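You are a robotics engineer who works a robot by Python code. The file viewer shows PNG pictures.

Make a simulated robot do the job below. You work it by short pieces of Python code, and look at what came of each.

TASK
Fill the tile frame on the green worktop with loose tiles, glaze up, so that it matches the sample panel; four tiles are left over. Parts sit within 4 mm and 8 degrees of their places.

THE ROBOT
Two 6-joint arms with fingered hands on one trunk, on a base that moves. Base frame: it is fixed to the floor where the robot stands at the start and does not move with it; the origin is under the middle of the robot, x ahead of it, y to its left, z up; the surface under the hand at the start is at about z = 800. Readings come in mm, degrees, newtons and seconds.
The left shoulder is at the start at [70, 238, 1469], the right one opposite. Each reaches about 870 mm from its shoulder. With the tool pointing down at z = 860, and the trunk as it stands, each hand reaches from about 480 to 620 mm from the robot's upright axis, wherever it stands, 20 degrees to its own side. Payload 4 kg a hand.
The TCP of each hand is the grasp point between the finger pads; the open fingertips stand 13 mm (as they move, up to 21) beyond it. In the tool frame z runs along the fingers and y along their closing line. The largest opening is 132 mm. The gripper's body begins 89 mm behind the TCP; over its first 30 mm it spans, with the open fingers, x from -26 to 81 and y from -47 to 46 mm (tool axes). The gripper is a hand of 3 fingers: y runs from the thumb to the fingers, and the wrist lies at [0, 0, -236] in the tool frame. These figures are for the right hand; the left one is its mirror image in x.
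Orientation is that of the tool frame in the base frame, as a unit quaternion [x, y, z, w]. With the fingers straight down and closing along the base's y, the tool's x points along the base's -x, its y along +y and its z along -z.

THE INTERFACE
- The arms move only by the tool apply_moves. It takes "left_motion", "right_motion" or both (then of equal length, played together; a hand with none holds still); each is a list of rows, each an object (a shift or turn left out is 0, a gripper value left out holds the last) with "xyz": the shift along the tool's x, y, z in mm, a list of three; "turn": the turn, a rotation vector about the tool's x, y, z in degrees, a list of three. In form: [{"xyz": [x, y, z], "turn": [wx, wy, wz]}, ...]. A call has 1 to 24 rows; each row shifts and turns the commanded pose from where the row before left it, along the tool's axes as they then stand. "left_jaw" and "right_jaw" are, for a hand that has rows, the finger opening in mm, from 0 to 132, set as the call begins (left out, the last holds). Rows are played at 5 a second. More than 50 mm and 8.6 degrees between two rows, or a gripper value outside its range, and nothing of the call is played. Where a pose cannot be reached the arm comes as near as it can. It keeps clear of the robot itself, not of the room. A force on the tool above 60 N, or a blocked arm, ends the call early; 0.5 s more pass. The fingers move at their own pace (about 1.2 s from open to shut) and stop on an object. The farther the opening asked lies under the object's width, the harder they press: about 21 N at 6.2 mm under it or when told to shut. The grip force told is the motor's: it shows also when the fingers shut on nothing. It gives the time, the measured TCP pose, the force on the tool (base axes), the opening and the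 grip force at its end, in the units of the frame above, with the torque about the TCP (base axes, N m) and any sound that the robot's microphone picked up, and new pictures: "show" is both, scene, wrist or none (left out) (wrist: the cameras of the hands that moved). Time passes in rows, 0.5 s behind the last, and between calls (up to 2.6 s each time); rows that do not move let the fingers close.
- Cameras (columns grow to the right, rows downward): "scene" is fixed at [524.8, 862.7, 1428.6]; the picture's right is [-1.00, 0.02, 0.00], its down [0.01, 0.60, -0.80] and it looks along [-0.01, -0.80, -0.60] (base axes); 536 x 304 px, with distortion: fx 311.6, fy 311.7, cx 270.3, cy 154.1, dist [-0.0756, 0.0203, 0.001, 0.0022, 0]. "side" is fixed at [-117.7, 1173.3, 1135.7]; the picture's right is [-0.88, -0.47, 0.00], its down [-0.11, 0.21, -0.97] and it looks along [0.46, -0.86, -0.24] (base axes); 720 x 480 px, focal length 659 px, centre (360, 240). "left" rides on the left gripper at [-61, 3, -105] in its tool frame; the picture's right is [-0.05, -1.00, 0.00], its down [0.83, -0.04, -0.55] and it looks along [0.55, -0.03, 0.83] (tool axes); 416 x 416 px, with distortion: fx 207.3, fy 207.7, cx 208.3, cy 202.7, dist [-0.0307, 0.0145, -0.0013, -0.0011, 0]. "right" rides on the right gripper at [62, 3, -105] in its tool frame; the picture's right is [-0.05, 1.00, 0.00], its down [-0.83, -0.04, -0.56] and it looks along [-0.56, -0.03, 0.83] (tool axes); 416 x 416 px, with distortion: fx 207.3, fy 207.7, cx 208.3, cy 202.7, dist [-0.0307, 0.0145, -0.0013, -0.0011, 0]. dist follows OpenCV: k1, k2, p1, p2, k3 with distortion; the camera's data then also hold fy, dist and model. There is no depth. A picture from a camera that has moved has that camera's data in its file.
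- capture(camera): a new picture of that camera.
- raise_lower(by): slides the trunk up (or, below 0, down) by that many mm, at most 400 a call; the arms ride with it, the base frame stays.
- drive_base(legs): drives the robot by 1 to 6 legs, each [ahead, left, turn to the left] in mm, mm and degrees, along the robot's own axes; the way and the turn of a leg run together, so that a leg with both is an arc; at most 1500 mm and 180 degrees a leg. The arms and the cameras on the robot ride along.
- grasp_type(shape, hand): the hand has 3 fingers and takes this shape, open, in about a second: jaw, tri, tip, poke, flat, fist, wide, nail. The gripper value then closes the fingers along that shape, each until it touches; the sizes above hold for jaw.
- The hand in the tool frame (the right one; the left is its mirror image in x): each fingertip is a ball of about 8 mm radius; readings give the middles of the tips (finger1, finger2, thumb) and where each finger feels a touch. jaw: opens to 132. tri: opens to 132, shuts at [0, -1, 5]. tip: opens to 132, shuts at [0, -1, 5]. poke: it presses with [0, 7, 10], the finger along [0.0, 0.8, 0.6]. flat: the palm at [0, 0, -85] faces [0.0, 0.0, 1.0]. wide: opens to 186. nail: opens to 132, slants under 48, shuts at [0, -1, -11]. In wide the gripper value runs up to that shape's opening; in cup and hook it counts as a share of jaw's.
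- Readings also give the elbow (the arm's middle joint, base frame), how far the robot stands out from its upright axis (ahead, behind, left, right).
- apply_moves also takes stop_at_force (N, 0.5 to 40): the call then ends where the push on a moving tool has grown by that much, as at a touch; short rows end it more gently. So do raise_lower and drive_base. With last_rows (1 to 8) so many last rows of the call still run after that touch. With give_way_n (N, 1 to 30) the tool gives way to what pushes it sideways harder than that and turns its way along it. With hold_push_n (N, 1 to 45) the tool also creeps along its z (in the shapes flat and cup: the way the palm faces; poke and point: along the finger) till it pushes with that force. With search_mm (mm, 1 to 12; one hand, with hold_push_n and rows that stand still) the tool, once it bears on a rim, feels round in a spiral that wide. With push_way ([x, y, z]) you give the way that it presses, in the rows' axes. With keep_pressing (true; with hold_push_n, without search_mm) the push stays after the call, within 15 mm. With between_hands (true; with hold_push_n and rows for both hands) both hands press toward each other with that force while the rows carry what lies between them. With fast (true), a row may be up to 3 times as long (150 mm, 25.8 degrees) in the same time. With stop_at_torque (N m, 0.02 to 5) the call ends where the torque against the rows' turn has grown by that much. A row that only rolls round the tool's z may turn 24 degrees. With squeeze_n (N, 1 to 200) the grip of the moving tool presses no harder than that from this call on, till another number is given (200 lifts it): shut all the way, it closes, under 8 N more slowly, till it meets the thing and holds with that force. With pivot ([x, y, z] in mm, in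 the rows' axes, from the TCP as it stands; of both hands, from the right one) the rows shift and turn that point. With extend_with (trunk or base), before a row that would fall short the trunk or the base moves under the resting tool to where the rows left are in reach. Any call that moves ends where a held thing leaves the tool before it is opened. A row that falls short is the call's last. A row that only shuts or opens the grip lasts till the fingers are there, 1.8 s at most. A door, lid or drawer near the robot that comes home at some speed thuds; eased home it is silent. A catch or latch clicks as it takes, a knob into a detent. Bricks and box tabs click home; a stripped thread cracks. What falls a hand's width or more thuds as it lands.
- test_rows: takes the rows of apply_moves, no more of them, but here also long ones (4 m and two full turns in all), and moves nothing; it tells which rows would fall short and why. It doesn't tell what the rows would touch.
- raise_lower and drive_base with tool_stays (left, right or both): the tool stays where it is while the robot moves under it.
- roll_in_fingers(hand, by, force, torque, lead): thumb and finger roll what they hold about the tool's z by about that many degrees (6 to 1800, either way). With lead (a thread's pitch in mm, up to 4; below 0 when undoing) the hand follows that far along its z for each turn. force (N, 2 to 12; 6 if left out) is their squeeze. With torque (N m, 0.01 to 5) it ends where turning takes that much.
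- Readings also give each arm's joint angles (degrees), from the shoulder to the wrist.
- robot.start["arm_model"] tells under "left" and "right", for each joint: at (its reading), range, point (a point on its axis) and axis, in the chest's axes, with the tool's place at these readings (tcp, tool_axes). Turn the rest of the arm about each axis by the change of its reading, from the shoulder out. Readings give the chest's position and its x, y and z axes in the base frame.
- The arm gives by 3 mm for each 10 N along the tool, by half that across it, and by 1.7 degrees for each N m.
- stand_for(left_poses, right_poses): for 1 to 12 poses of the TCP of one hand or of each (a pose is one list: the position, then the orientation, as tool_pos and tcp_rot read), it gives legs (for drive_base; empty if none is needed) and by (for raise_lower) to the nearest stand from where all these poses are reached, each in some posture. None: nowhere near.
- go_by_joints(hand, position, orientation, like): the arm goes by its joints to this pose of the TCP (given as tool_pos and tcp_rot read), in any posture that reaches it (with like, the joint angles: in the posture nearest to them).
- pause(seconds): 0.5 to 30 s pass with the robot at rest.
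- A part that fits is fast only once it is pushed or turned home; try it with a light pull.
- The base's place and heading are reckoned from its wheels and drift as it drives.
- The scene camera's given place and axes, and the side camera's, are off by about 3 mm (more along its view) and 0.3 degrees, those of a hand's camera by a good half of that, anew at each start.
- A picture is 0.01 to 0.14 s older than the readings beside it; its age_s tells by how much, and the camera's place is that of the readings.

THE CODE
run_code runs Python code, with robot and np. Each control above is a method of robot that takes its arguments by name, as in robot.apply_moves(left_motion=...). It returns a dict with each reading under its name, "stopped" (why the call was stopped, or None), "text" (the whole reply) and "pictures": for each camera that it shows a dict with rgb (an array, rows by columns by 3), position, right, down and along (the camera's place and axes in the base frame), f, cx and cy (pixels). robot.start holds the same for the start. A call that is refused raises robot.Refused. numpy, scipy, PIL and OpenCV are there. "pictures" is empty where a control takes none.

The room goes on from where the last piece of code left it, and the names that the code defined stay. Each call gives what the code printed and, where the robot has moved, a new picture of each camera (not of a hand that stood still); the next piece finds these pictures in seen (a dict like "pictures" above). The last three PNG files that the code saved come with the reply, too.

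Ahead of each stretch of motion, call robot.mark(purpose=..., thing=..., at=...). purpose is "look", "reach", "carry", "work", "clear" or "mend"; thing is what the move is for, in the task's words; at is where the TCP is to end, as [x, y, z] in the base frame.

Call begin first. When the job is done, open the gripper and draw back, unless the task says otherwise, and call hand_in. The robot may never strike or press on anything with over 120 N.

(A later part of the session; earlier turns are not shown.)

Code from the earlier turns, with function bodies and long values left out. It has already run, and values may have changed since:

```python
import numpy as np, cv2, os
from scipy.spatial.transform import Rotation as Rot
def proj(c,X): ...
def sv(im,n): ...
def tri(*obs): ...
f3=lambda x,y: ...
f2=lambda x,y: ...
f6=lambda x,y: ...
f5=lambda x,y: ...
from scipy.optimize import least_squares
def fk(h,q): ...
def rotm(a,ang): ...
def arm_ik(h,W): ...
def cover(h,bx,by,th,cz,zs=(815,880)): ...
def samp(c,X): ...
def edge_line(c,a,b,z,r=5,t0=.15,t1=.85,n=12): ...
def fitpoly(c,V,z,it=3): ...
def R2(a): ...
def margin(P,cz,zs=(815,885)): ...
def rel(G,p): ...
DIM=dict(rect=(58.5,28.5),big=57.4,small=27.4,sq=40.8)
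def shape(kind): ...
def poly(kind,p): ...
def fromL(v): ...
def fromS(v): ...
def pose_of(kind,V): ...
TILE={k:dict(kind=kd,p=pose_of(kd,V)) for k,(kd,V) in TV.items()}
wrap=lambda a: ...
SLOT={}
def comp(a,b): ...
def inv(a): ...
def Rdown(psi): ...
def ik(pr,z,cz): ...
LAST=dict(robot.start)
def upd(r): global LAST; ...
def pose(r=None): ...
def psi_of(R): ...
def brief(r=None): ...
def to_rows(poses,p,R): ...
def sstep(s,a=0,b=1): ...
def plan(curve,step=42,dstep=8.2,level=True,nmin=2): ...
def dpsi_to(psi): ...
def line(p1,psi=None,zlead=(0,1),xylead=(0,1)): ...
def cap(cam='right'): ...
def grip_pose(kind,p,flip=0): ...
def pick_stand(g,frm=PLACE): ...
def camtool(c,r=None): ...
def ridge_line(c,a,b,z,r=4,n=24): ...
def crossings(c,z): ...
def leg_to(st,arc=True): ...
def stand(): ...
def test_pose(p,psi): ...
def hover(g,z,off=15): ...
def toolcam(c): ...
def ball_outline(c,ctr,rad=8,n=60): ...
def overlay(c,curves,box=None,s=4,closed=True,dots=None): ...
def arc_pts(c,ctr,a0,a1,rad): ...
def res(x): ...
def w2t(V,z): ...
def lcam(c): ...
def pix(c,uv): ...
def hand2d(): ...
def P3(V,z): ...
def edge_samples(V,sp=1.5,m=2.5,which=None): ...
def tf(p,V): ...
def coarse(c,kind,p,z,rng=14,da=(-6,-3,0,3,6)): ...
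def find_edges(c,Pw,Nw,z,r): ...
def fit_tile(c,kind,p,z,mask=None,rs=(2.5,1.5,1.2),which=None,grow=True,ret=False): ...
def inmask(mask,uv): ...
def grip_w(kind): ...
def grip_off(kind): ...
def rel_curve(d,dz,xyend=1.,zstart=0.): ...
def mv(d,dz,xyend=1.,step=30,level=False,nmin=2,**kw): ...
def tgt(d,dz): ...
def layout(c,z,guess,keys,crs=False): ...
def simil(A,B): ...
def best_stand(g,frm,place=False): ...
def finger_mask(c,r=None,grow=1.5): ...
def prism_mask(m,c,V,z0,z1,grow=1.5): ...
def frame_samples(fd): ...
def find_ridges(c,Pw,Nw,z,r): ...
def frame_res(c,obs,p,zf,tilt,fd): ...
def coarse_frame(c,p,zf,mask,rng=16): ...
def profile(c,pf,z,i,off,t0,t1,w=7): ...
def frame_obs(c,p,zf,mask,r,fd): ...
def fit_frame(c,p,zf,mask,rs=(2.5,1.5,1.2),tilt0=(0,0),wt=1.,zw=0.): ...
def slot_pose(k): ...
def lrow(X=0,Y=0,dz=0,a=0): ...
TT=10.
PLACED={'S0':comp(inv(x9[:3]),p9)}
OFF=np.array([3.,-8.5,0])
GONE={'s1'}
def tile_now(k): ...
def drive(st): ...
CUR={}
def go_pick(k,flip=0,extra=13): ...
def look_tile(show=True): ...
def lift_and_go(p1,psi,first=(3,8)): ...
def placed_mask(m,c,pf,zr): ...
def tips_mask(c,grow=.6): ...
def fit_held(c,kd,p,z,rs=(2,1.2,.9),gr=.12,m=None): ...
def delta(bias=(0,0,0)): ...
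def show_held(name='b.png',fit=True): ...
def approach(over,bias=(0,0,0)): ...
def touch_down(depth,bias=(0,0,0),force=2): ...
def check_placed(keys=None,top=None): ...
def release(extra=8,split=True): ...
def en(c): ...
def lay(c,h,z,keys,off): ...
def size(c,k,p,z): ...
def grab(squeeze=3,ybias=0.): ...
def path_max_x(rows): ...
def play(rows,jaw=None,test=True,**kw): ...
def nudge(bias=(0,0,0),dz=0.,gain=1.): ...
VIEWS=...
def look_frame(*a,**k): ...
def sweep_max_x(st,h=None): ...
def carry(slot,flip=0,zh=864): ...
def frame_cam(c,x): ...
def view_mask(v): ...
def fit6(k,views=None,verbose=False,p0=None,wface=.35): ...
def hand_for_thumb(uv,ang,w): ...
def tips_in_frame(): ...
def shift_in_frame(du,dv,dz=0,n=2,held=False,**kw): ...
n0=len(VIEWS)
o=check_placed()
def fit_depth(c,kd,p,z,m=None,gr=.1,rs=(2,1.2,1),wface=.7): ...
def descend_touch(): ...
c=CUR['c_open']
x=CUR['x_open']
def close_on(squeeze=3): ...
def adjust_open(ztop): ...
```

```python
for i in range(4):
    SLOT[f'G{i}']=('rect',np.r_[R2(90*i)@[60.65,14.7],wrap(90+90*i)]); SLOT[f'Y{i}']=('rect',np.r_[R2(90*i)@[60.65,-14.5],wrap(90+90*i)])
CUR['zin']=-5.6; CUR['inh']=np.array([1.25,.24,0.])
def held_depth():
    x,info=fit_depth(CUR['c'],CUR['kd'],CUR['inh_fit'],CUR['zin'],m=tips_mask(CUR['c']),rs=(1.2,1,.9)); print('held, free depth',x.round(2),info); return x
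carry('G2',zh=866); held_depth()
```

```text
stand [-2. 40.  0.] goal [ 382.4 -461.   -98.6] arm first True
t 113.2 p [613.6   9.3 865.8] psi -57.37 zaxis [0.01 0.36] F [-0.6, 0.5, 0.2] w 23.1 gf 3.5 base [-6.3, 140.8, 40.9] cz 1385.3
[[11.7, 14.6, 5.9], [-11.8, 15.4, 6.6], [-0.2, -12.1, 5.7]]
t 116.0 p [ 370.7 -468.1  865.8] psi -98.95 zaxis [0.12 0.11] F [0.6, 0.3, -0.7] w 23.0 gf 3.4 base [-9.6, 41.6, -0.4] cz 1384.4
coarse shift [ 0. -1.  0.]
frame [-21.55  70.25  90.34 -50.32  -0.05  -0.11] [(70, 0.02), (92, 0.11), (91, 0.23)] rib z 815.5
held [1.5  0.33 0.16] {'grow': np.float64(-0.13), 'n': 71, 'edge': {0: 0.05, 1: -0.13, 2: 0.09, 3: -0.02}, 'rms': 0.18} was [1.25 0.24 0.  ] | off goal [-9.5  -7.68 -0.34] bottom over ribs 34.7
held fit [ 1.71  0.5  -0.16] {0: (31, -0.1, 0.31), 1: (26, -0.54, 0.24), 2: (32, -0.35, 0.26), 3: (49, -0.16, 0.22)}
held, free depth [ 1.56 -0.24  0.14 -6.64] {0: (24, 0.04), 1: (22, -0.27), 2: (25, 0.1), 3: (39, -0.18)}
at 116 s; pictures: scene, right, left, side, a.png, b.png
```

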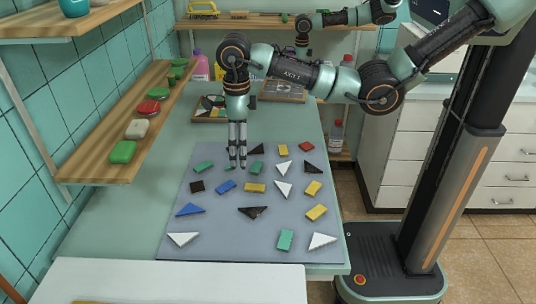

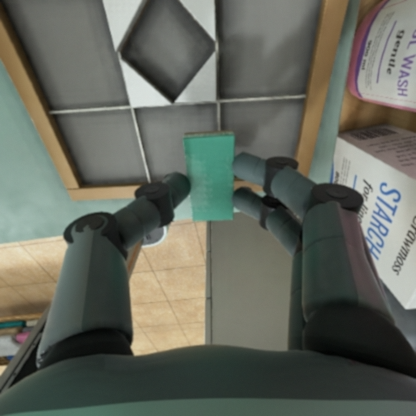

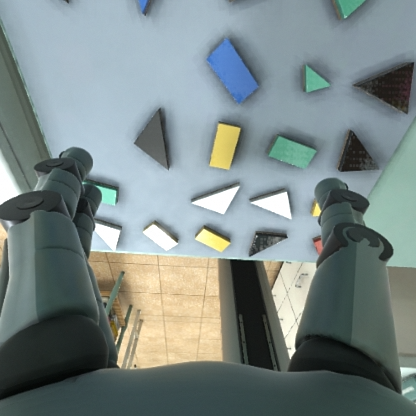

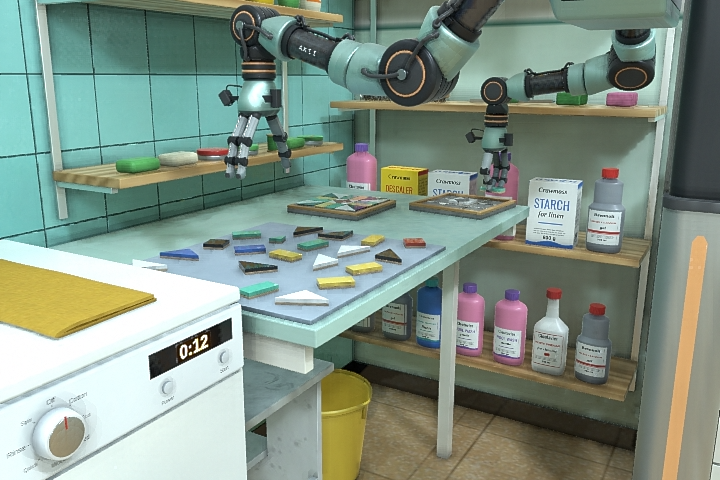

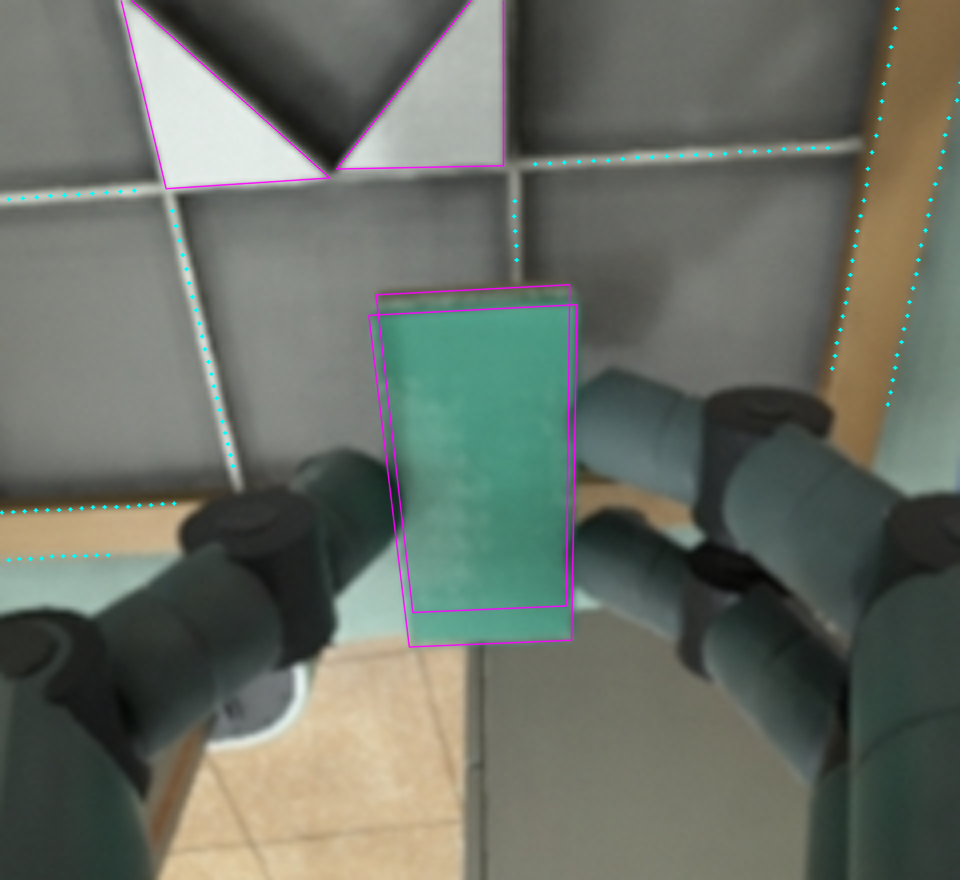

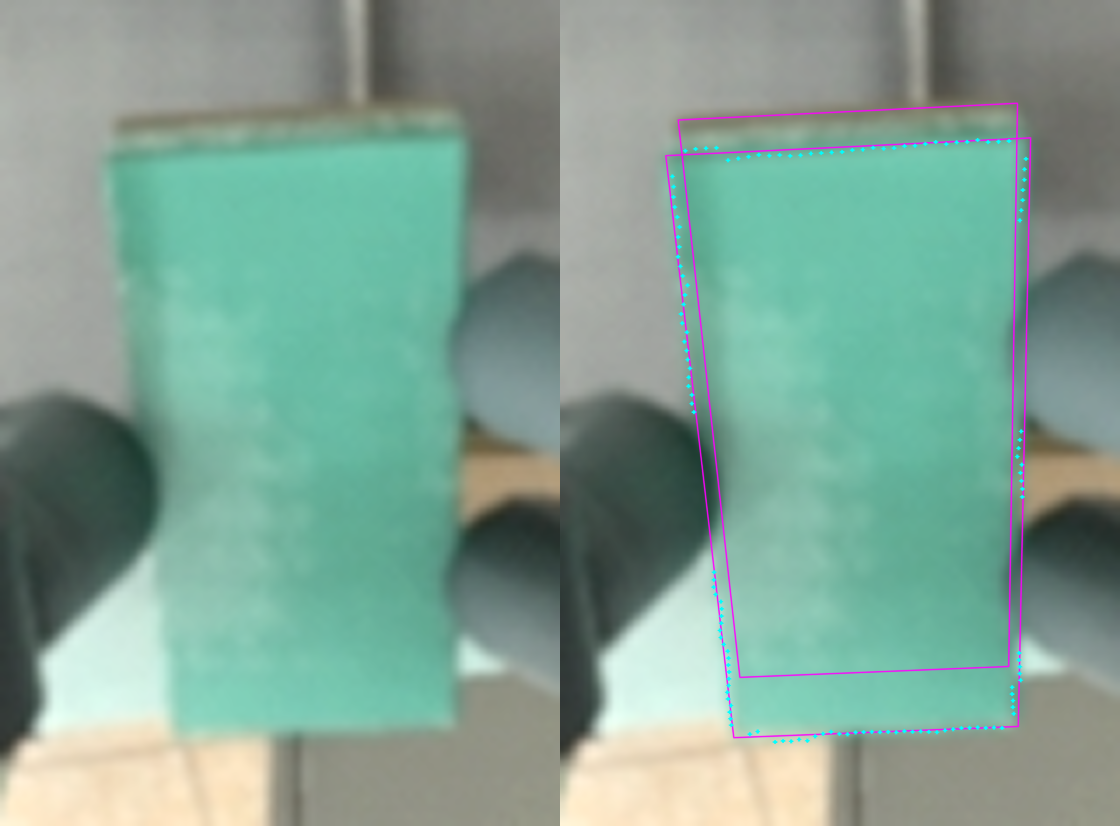

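```python
CUR['zin']=-5.8; CUR['inh']=np.array([1.5,.2,.05]); approach(8.5); held_depth()
```

```text
t 117.4 p [ 382.4 -460.2  839.5] psi -98.83 zaxis [0.01 0.11] F [0.5, 0.3, -0.6] w 23.0 gf 2.9 base [-9.6, 41.5, -0.4] cz 1385.1
frame [-12.67  60.96  90.35 -24.16   0.05  -0.12] [(55, 0.05), (75, 0.13), (80, 0.22)] rib z 815.3
held [ 1.27  0.41 -0.26] {'grow': np.float64(-0.04), 'n': 69, 'edge': {0: -0.3, 1: 0.2, 2: -0.11, 3: 0.08}, 'rms': 0.18} was [1.5  0.2  0.05] | off goal [-0.2  0.9 -0.3] bottom over ribs 8.4
held fit [ 1.39  0.71 -0.14] {0: (32, -0.22, 0.37), 1: (30, -0.01, 0.23), 2: (29, -0.58, 0.11), 3: (47, 0.01, 0.18)}
held, free depth [ 1.3  -0.04 -0.31 -6.76] {0: (25, -0.08), 1: (24, 0.09), 2: (25, -0.1), 3: (37, 0.08)}
at 117 s; pictures: scene, right, side, a.png, b.png
```

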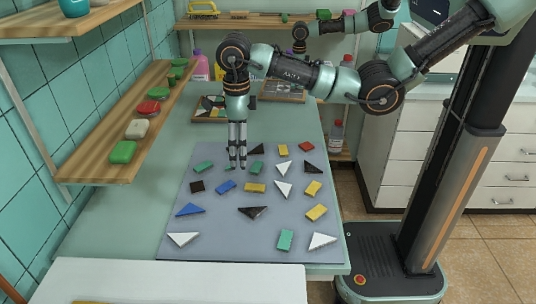

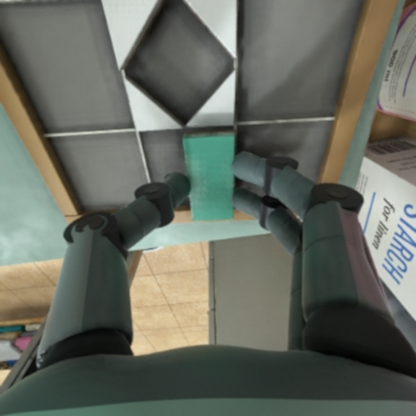

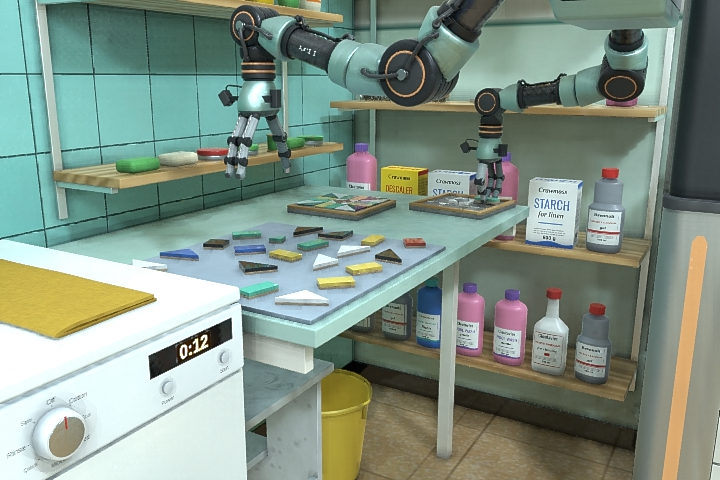

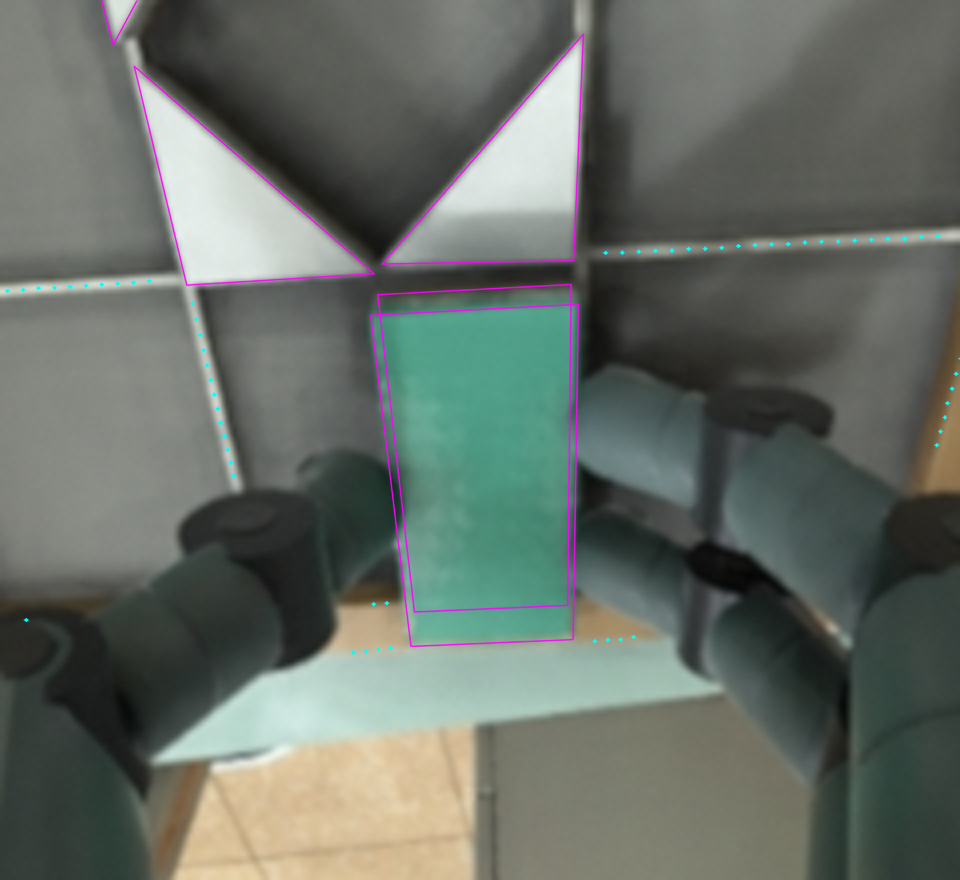

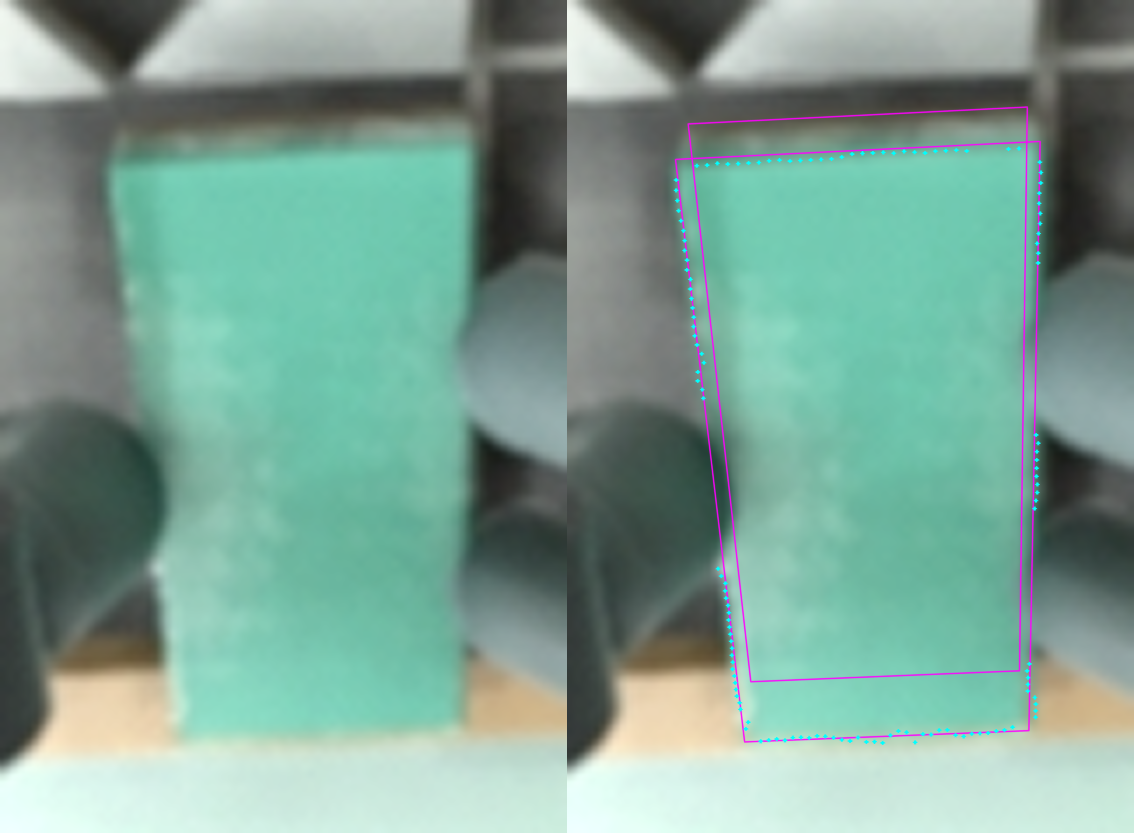

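```python
CUR['zin']=-6.2; CUR['inh']=np.array([1.35,.2,-.2])
def touch_down(depth,bias=(0,0,0),force=2,fast=0):
    d=delta(bias); x=CUR['x']; print('corr',d.round(2))
    nf=int(np.ceil(fast/3)) if fast else 0
    rows=[lrow(d[0],d[1],-.8,d[2])]+[lrow(dz=-fast/max(nf,1))]*nf+[lrow(dz=-1.2)]*int(np.ceil((depth-fast+4)/1.2))
    r=play(rows,stop_at_force=force); brief(); look_frame(pf=comp(inv(d),x[:3]),zf=x[3]+depth); show_held()
touch_down(10,fast=3); held_depth()
```

```text
corr [1.05 0.19 0.55]
STOPPED: stopped in row 11 (right hand): the force on the tool changed by as much as was asked; the commanded pose now lies on the row's line, as far along as the tool got
t 120.0 p [ 382.7 -460.   827.9] psi -98.15 zaxis [0.01 0.11] F [-2.2, -0.5, 1.8] w 23.0 gf 3.1 base [-9.6, 41.5, -0.4] cz 1385.1
frame [-12.66  60.4   89.61 -13.05   0.15  -0.08] [(54, 0.04), (69, 0.17), (85, 0.16)] rib z 814.8
held [ 1.34 -0.   -0.4 ] {'grow': np.float64(0.16), 'n': 70, 'edge': {0: -0.12, 1: 0.12, 2: -0.1, 3: 0.1}, 'rms': 0.1} was [ 1.35  0.2  -0.2 ] | off goal [0.55 0.28 0.19] bottom over ribs -3.1
held fit [ 1.32  0.05 -0.36] {0: (32, 0.01, 0.19), 1: (30, 0.2, 0.14), 2: (32, -0.11, 0.07), 3: (49, 0.1, 0.12)}
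held, free depth [ 1.31  0.11 -0.36 -6.04] {0: (25, -0.1), 1: (24, 0.2), 2: (25, -0.1), 3: (38, 0.09)}
at 120 s; pictures: scene, right, side, a.png, b.png
```

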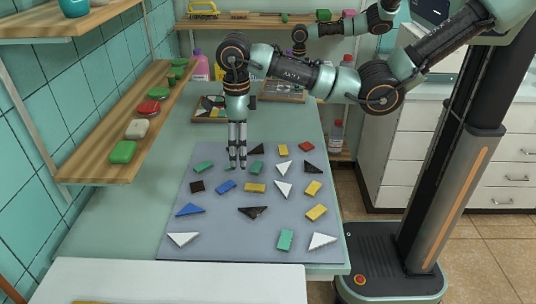

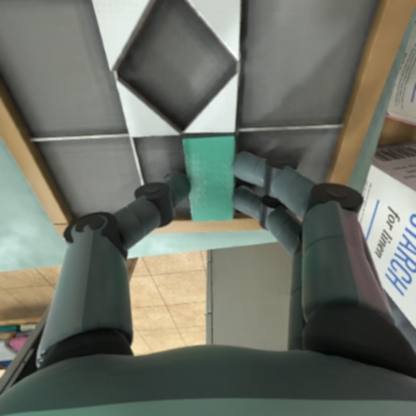

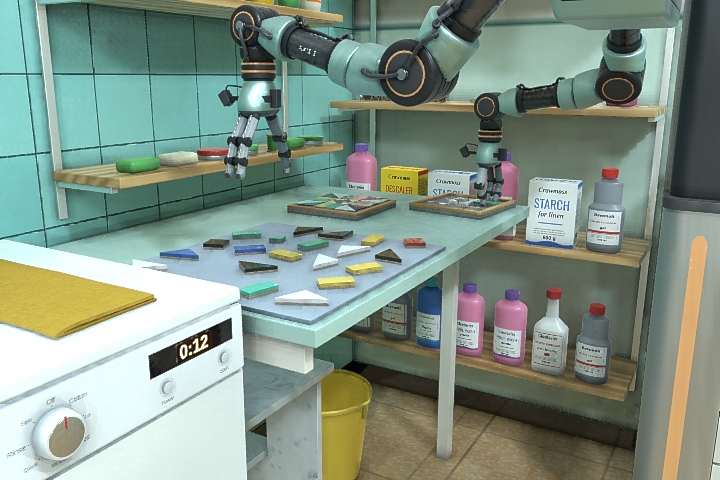

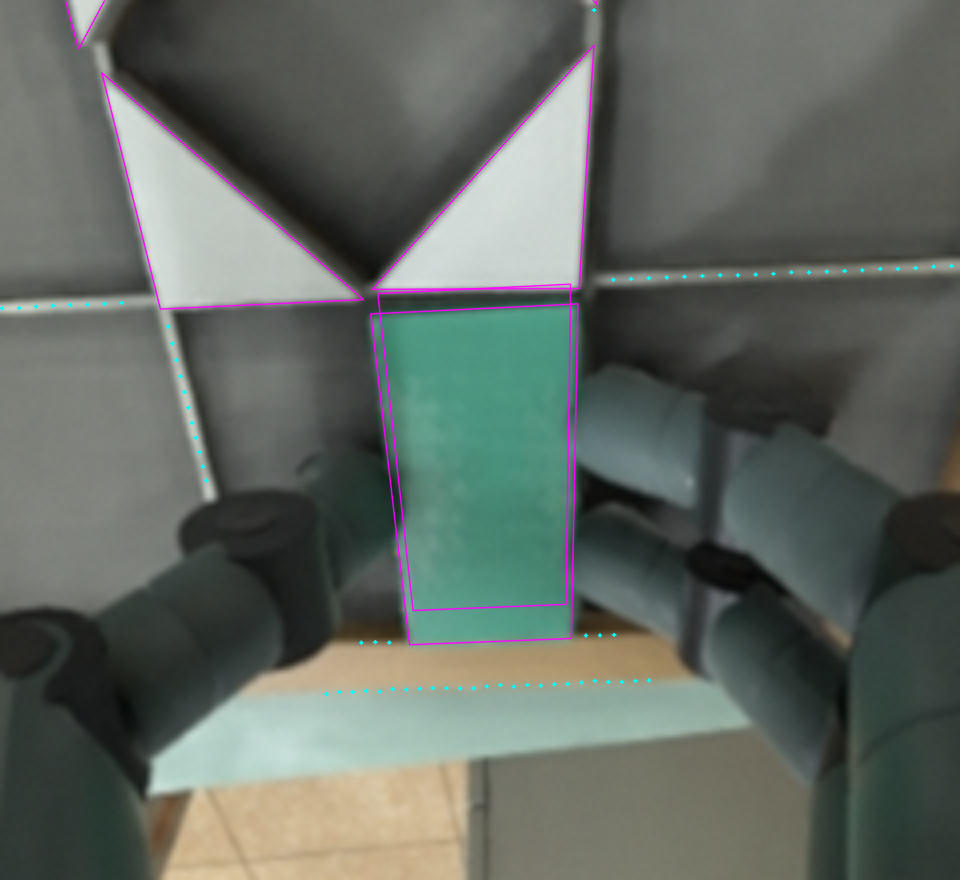

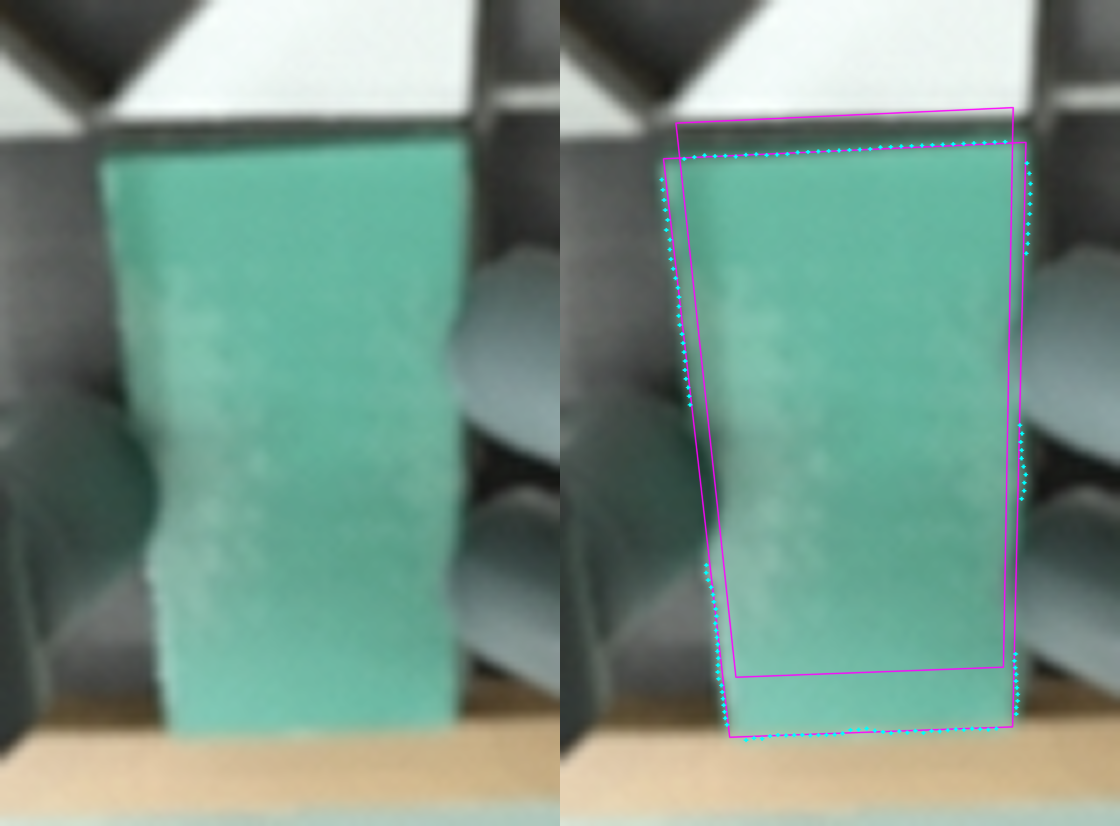

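```python
DIM.update(rect=(56.7,27.8),big=56.2,small=27.1,sq=40.0)
CUR['zin']=-5.1; CUR['inh']=np.array([1.32,.6,-.36])
nudge(bias=(0,-.9,0)); release(extra=11)
```

```text
corr [ 1.2  -0.96 -0.03]
t 120.5 p [ 380.7 -461.1  828.6] psi -98.15 zaxis [0.01 0.11] F [0.9, 0.6, 0.9] w 23.0 gf 2.8 base [-9.6, 41.5, -0.4] cz 1385.1
frame [-13.15  60.91  89.56 -13.17   0.13  -0.09] [(54, 0.05), (67, 0.14), (85, 0.16)] rib z 815.4
held [1.26 0.86 0.01] {'grow': np.float64(0.05), 'n': 70, 'edge': {0: -0.12, 1: 0.09, 2: -0.1, 3: 0.09}, 'rms': 0.1} was [ 1.32  0.6  -0.36] | off goal [ 0.45 -0.24  0.08] bottom over ribs -1.9
held fit [1.27 0.98 0.02] {0: (31, -0.09, 0.22), 1: (30, -0.0, 0.17), 2: (31, -0.3, 0.05), 3: (49, 0.0, 0.12)}
t 122.2 p [ 380.3 -461.1  828.8] psi -98.15 zaxis [0.01 0.11] F [0.6, -0.2, -1.7] w 32.5 gf 0.0 base [-9.6, 41.5, -0.4] cz 1385.1
[[11.7, 26.0, 4.6], [-11.5, 25.2, 6.3], [-0.3, -25.9, 5.4]]
frame [-13.26  61.31  89.56 -13.26   0.14  -0.09] [(55, 0.05), (68, 0.18), (89, 0.15)] rib z 815.5
before [-60.2  -14.94 -89.92]
G2 [-60.08 -14.81 -89.66] off [ 0.57 -0.11  0.34] {'grow': np.float64(0.15), 'n': 96, 'edge': {0: -0.2, 1: 0.1, 2: -0.1, 3: 0.1}, 'rms': 0.1}
t 123.4 p [ 367.2 -460.1  865.4] psi -98.15 zaxis [ 0. -0.] F [0.1, -0.2, 0.3] w 32.5 gf 0.0 base [-9.6, 41.5, -0.4] cz 1385.5
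frame [-14.37  74.26  89.59 -50.16  -0.04  -0.08] [(64, 0.05), (99, 0.13), (110, 0.23)] rib z 815.2
S0 [18.6  20.11 44.71] off [-1.3   0.21 -0.29] {'grow': np.float64(-0.0), 'n': 22, 'edge': {1: -0.01, 2: -0.0}, 'rms': 0.01}
S1 [-20.39  18.58 135.38] off [-0.49 -1.32  0.38] {'grow': np.float64(0.4), 'n': 53, 'edge': {0: 0.01, 1: 0.01, 2: -0.01}, 'rms': 0.11}
S3 [ 19.77 -20.47 -44.74] off [-0.13 -0.57  0.26] {'grow': np.float64(0.0), 'n': 17, 'edge': {0: 0.01, 2: -0.01}, 'rms': 0.01}
S2 [ -19.78  -19.73 -137.4 ] off [ 0.12  0.17 -2.4 ] {'grow': np.float64(0.19), 'n': 53, 'edge': {0: 0.0, 1: -0.0, 2: -0.0}, 'rms': 0.0}
G2 [-60.14 -14.9  -89.65] off [ 0.51 -0.2   0.35] {'grow': np.float64(0.22), 'n': 102, 'edge': {0: 0.0, 1: -0.01, 2: 0.0, 3: 0.01}, 'rms': 0.09}
at 123 s; pictures: scene, right, side, b.png, c.png, a.png
```

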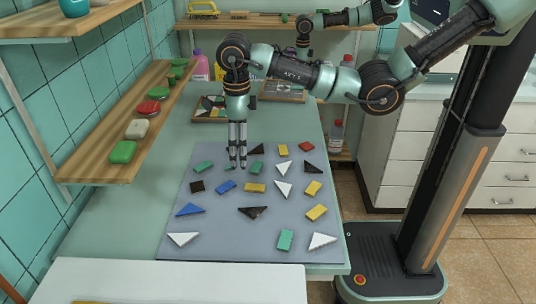

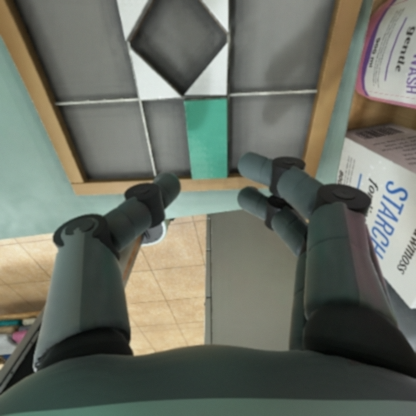

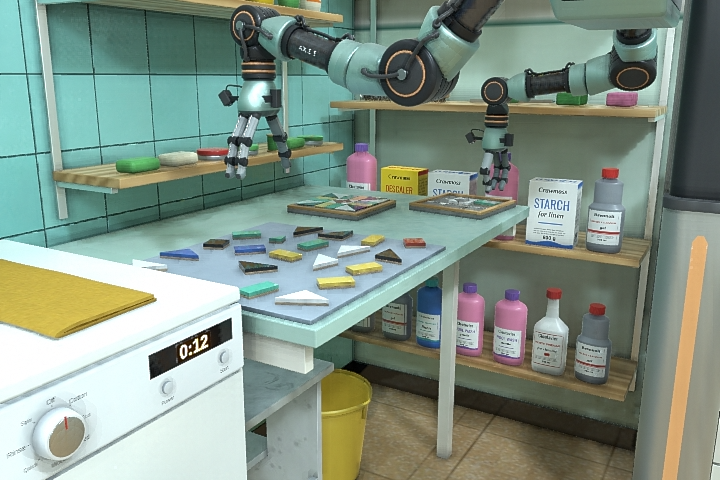

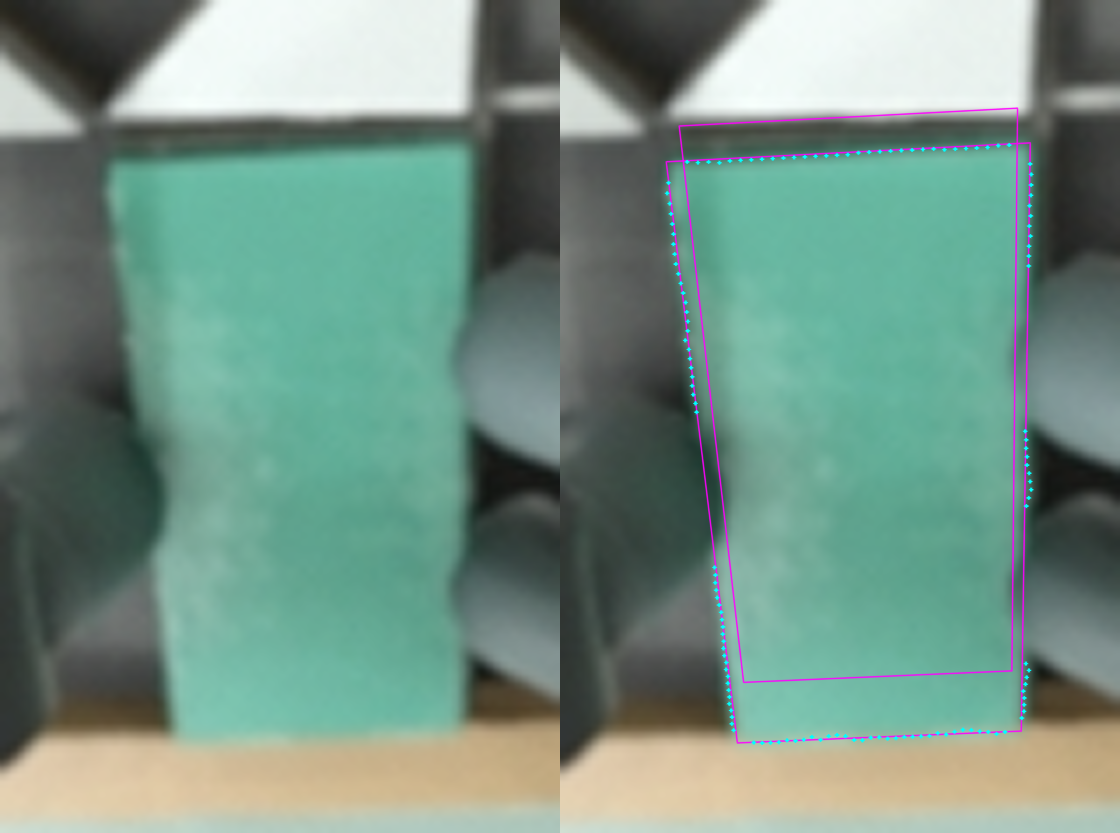

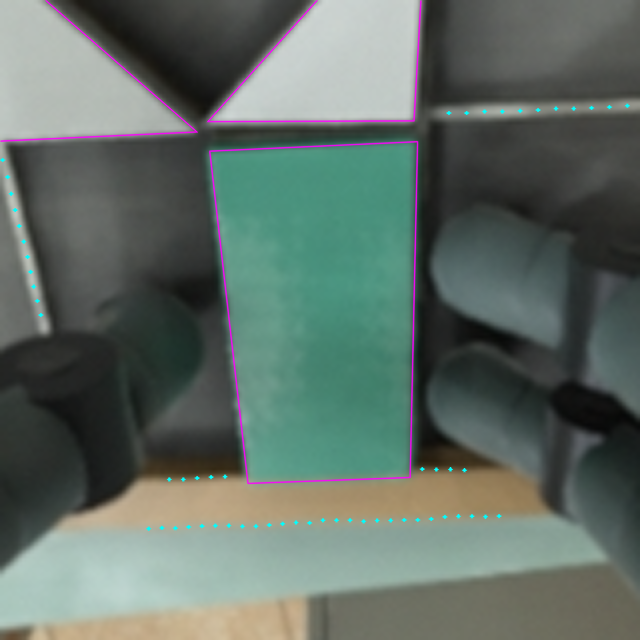

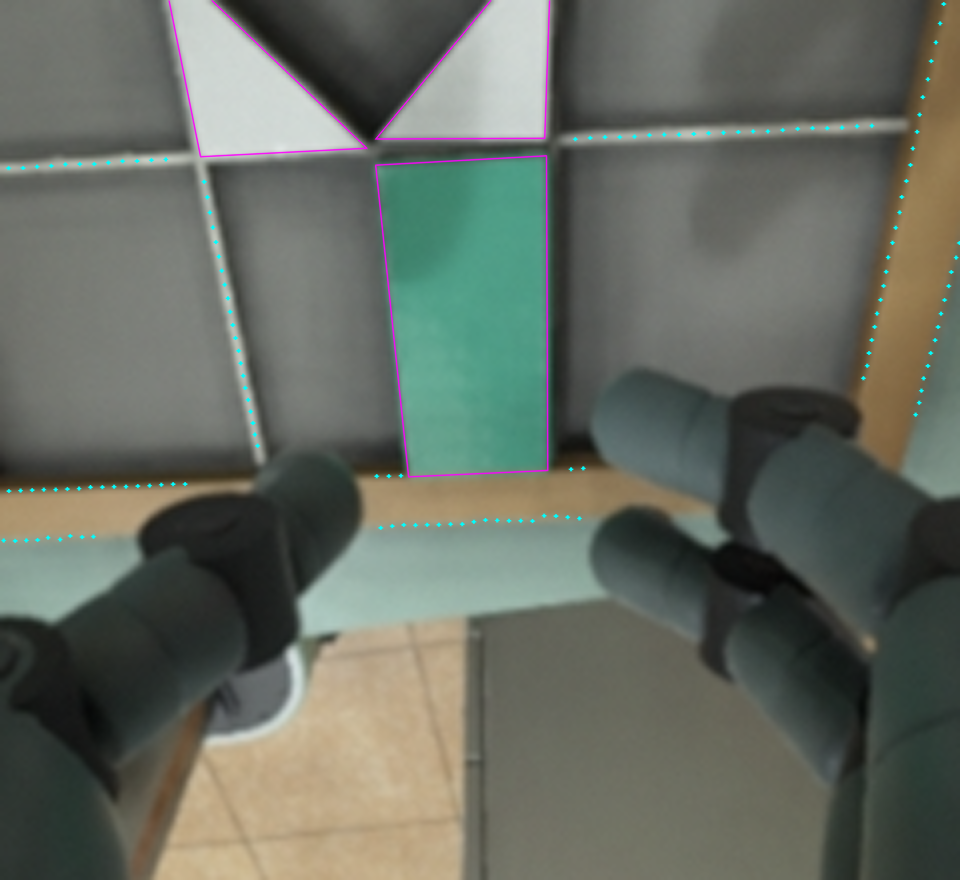

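```python
def grab_high(ztop=-6.0,squeeze=3):
    k,kd=CUR['k'],CUR['kd']; xh,info=fit_depth(CUR['c_hover'],kd,CUR['pl'],CUR['z']); zh=.5*(xh[3]+CUR['z']) if abs(xh[3]-CUR['z'])<3 else CUR['z']
    cp=CUR['c_hover']['position']; pl=CUR['pl'].copy(); pl[:2]=cp[:2]+(pl[:2]-cp[:2])*(cp[2]-zh)/(cp[2]-CUR['z']); print('hover depth',xh[3].round(1),round(CUR['z'],1))
    d=grip_pose(kd,pl); w=comp(comp(hand2d(),pl),(0,0,-CUR['flip'])); OFF[:2]=w[:2]-TILE[k]['p'][:2]
    mv(d,zh-ztop+.3,xyend=.7,step=12); brief()
    c=lcam(cap()); p=coarse(c,kd,comp(inv(d),pl),ztop,rng=4,da=(0,)); x,info=fit_depth(c,kd,p,ztop,rs=(2.5,1.5,1)); print('open',x.round(2),info); CUR.update(c_open=c,x_open=x)
    sv(overlay(c,[proj(c,P3(poly(kd,x[:3]),zz)) for zz in (x[3],x[3]-TT)],(110,310,90,270),4),'c.png')
    CUR['ztop']=ztop
def close_high(squeeze=3,x=None):
    kd=CUR['kd']; x=CUR['x_open'] if x is None else x; d=grip_pose(kd,x[:3]); dz=x[3]-CUR['ztop']; assert abs(dz)<3.5 and np.hypot(*d[:2])<5,(d,dz)
    r=play([lrow(d[0],d[1],dz,d[2])]+[lrow()]*3,jaw=0,squeeze_n=squeeze,test=False); brief(); print(r['right_fingertips'],r.get('right_touch'),r.get('right_mean force'))
    c=lcam(cap()); p,_,_=fit_held(c,kd,comp(inv(d),x[:3]),CUR['ztop'],rs=(3,2)); x2,info=fit_depth(c,kd,p,CUR['ztop'],m=tips_mask(c)); print('shut',x2.round(2),info)
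    CUR.update(c_shut=c,inh=x2[:3].copy(),zin=x2[3])
    sv(overlay(c,[proj(c,P3(poly(kd,x2[:3]),zz)) for zz in (x2[3],x2[3]-TT)],(110,310,90,270),4),'b.png')
ZTILE=819.3
g=grip_pose('rect',tile_now('g4')); print(g,best_stand(g,stand()))
go_pick('g4')
```

```text
[727.0802627   89.36258059 -48.12571355] [50. 80. 34.]
stand [50. 80. 34.] grip [727.1  89.4 -48.1]
t 127.6 p [717.5  82.7 862.5] psi -48.06 zaxis [-0.04  0.11] F [0.4, -0.4, -0.3] w 38.7 gf 0.0 base [44.6, 84.8, 33.8] cz 1385.0
tile [-8.06 12.42  1.13] expected [ 1.4 11.6 -0.1] {'grow': np.float64(0.22), 'n': 101, 'edge': {0: 0.09, 1: 0.0, 2: -0.0, 3: -0.02}, 'rms': 0.1}
at 128 s; pictures: scene, right, left, side, a.png
```

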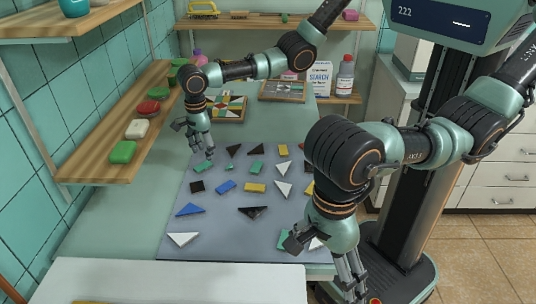

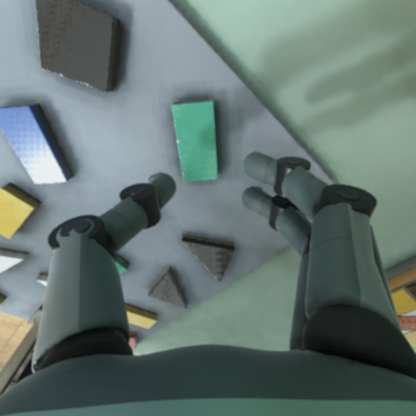

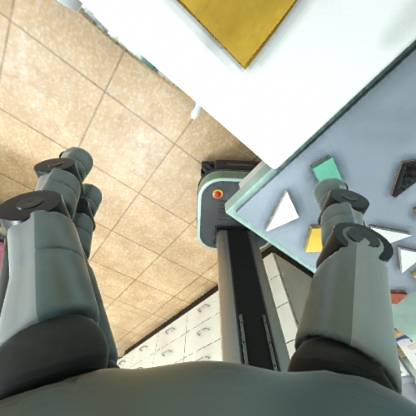

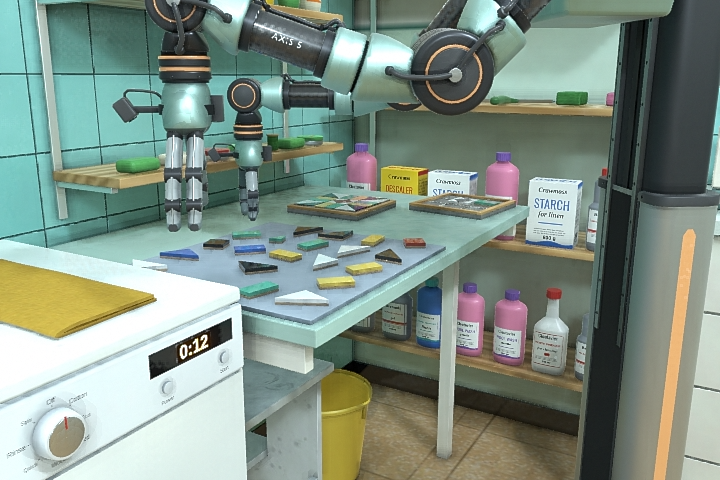

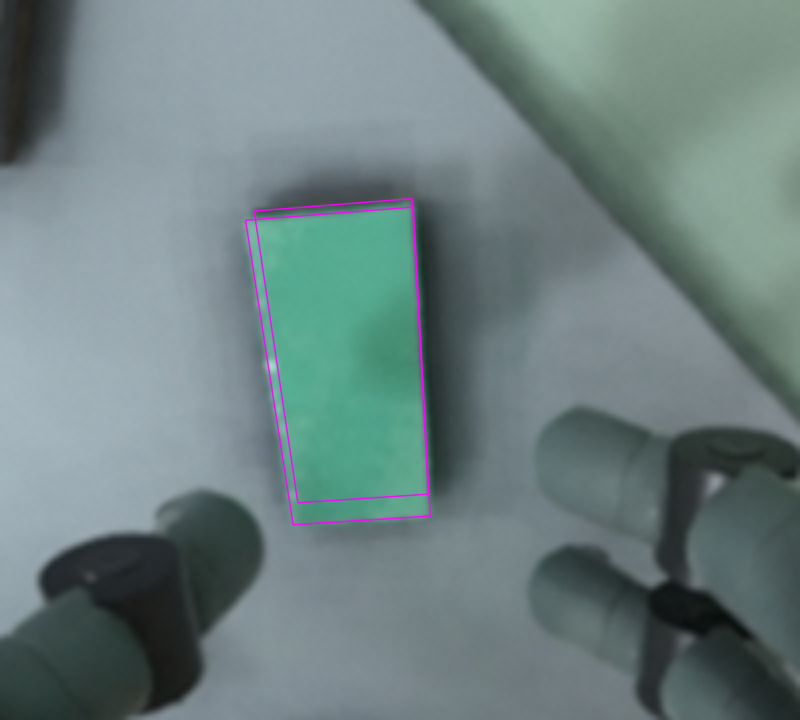

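```python
grab_high(); close_high(); carry('G0',180,zh=866); held_depth()
```

```text
hover depth -42.2 -43.2
t 129.2 p [723.   96.1 826.4] psi -47.08 zaxis [0.32 0.13] F [-0.2, 0.2, -0.7] w 38.7 gf 0.1 base [44.6, 84.8, 33.8] cz 1385.0
open [-1.65 -0.02  0.01 -6.08] {0: (23, -0.0), 1: (53, -0.01), 2: (23, 0.1), 3: (53, -0.0)}
t 130.3 p [722.4  98.1 827.3] psi -47.08 zaxis [0.36 0.02] F [-0.2, 0.1, -0.1] w 20.8 gf 2.7 base [44.5, 84.8, 33.8] cz 1385.0
[[12.1, 21.0, 6.2], [-11.9, 21.5, 6.1], [-0.3, -19.7, 5.1]] [[11.8, 14.4, 7.4], [-12.1, 14.1, 7.7], [0.2, -12.9, 8.2]] [0.37, 0.24, 0.93]
shut [ 1.04 -0.6  -0.24 -6.88] {0: (24, 0.06), 1: (25, -0.1), 2: (24, 0.12), 3: (34, -0.1)}
stand [ 0. 40. 10.] goal [ 505.7 -449.9  -98.3] arm first True
STOPPED: stopped in row 4 (right hand): the held thing left the tool; the commanded pose is now the measured one
t 131.5 p [720.8  96.6 844.5] psi -46.93 zaxis [0.36 0.02] F [1.4, 0.6, 0.2] w 7.3 gf 0.1 base [44.5, 84.7, 33.8] cz 1385.2
None
Traceback (most recent call last):
  File "code67", line 1, in <module>
    grab_high(); close_high(); carry('G0',180,zh=866); held_depth()
                               ~~~~~^^^^^^^^^^^^^^^^^
  File "code49", line 19, in carry
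    assert r['right_gripper_width']>grip_w(kd)-7,'lost'
           ^^^^^^^^^^^^^^^^^^^^^^^^^^^^^^^^^^^^^
AssertionError: lost
at 132 s; pictures: scene, right, side, c.png, b.png
```

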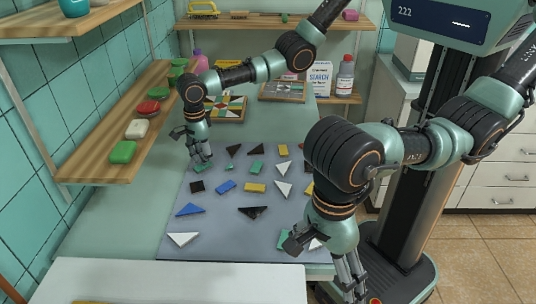

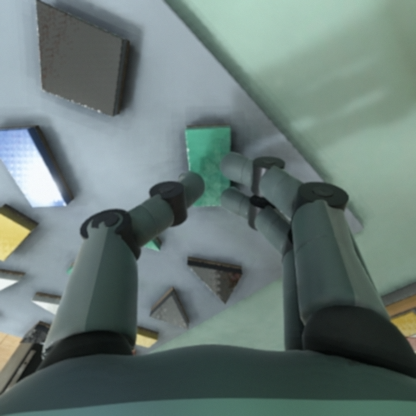

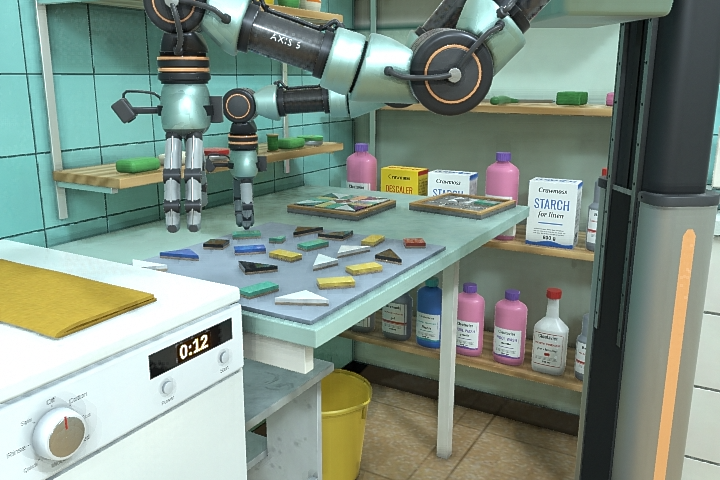

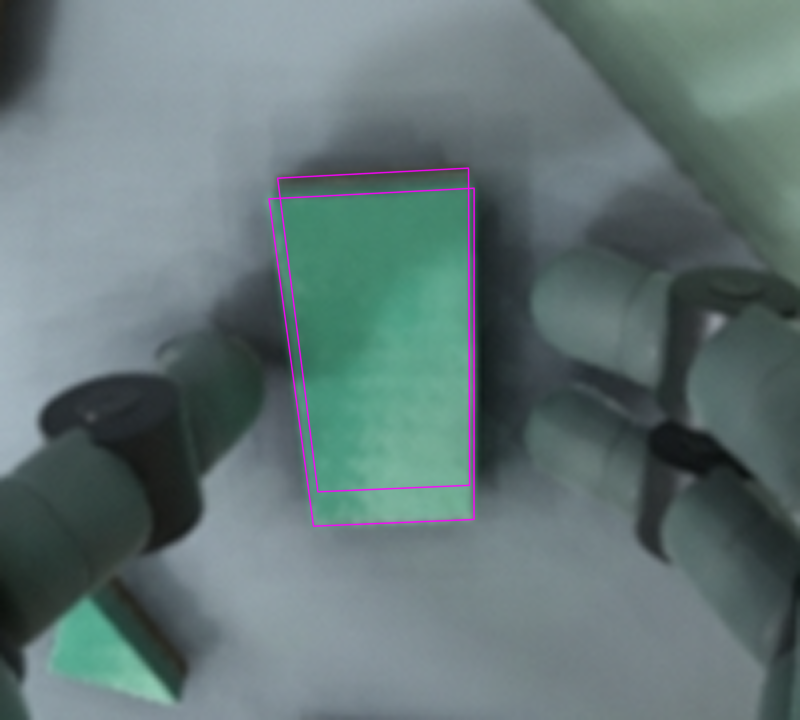

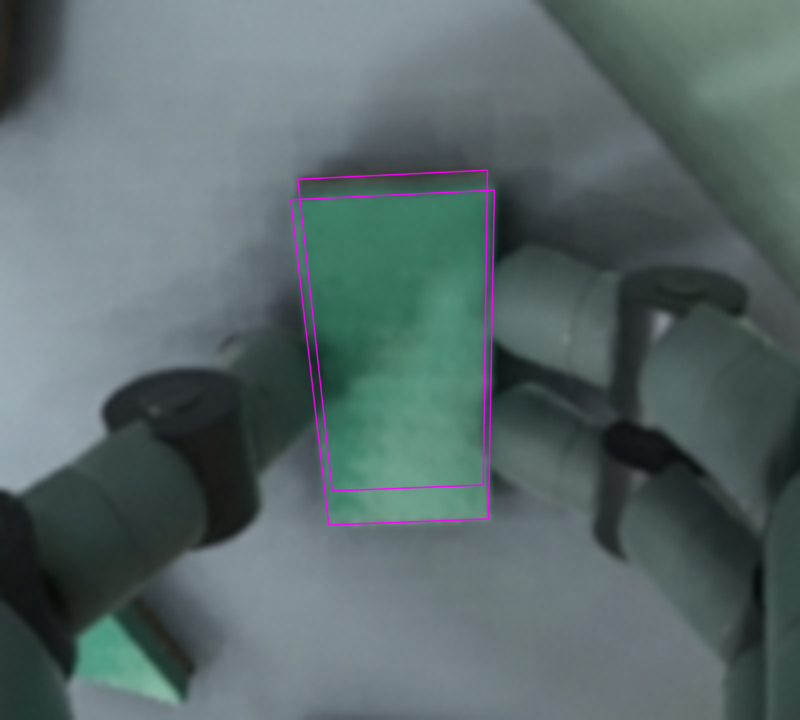

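```python
GONE.discard('g4'); c=lcam(cap()); z=ZTILE-pose()[0][2]
p=coarse(c,'rect',(0,0,0),z,rng=6); x,info=fit_depth(c,'rect',p,z); print(x.round(2),info,z)
ztop=-4.5; d=grip_pose('rect',x[:3]); dz=x[3]-ztop
robot.mark(purpose='mend',thing='green oblong tile that slipped',at=tgt(d,dz))
play([lrow(),lrow(d[0],d[1],dz*.3,d[2]),lrow(dz=dz*.4),lrow(dz=dz*.3)],jaw=41); brief()
c=lcam(cap()); x,info=fit_depth(c,'rect',coarse(c,'rect',(0,0,0),ztop,rng=4,da=(0,)),ztop,rs=(2.5,1.5,1)); print('open',x.round(2),info); CUR.update(c_open=c,x_open=x,ztop=ztop)
close_high()
```

```text
[  0.77   0.93  -0.52 -22.56] {0: (13, 0.04), 1: (14, -0.0), 2: (23, -0.01), 3: (24, -0.0)} -25.200000000000045
t 133.5 p [722.3  96.1 825.1] psi -47.55 zaxis [0.21 0.08] F [0.6, 0.4, -0.2] w 39.1 gf 0.0 base [44.6, 84.8, 33.8] cz 1384.8
open [-0.52  1.26  0.15 -4.91] {0: (24, 0.09), 1: (53, -0.09), 2: (24, 0.23), 3: (53, 0.0)}
t 134.8 p [723.8  97.3 824.3] psi -47.55 zaxis [0.21 0.08] F [0.5, -0.4, -0.2] w 23.6 gf 3.2 base [44.6, 84.8, 33.8] cz 1384.7
[[11.8, 20.6, 6.4], [-12.2, 21.4, 4.9], [0.3, -22.1, 4.7]] [[10.6, 13.4, 5.6], [-11.8, 13.8, 6.0], [1.1, -14.5, 6.0]] [-0.06, -0.08, 0.2]
shut [-0.3  -0.27  0.42 -4.95] {0: (24, 0.1), 1: (26, -0.09), 2: (24, 0.11), 3: (38, -0.09)}
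at 135 s; pictures: scene, right, side, b.png
```

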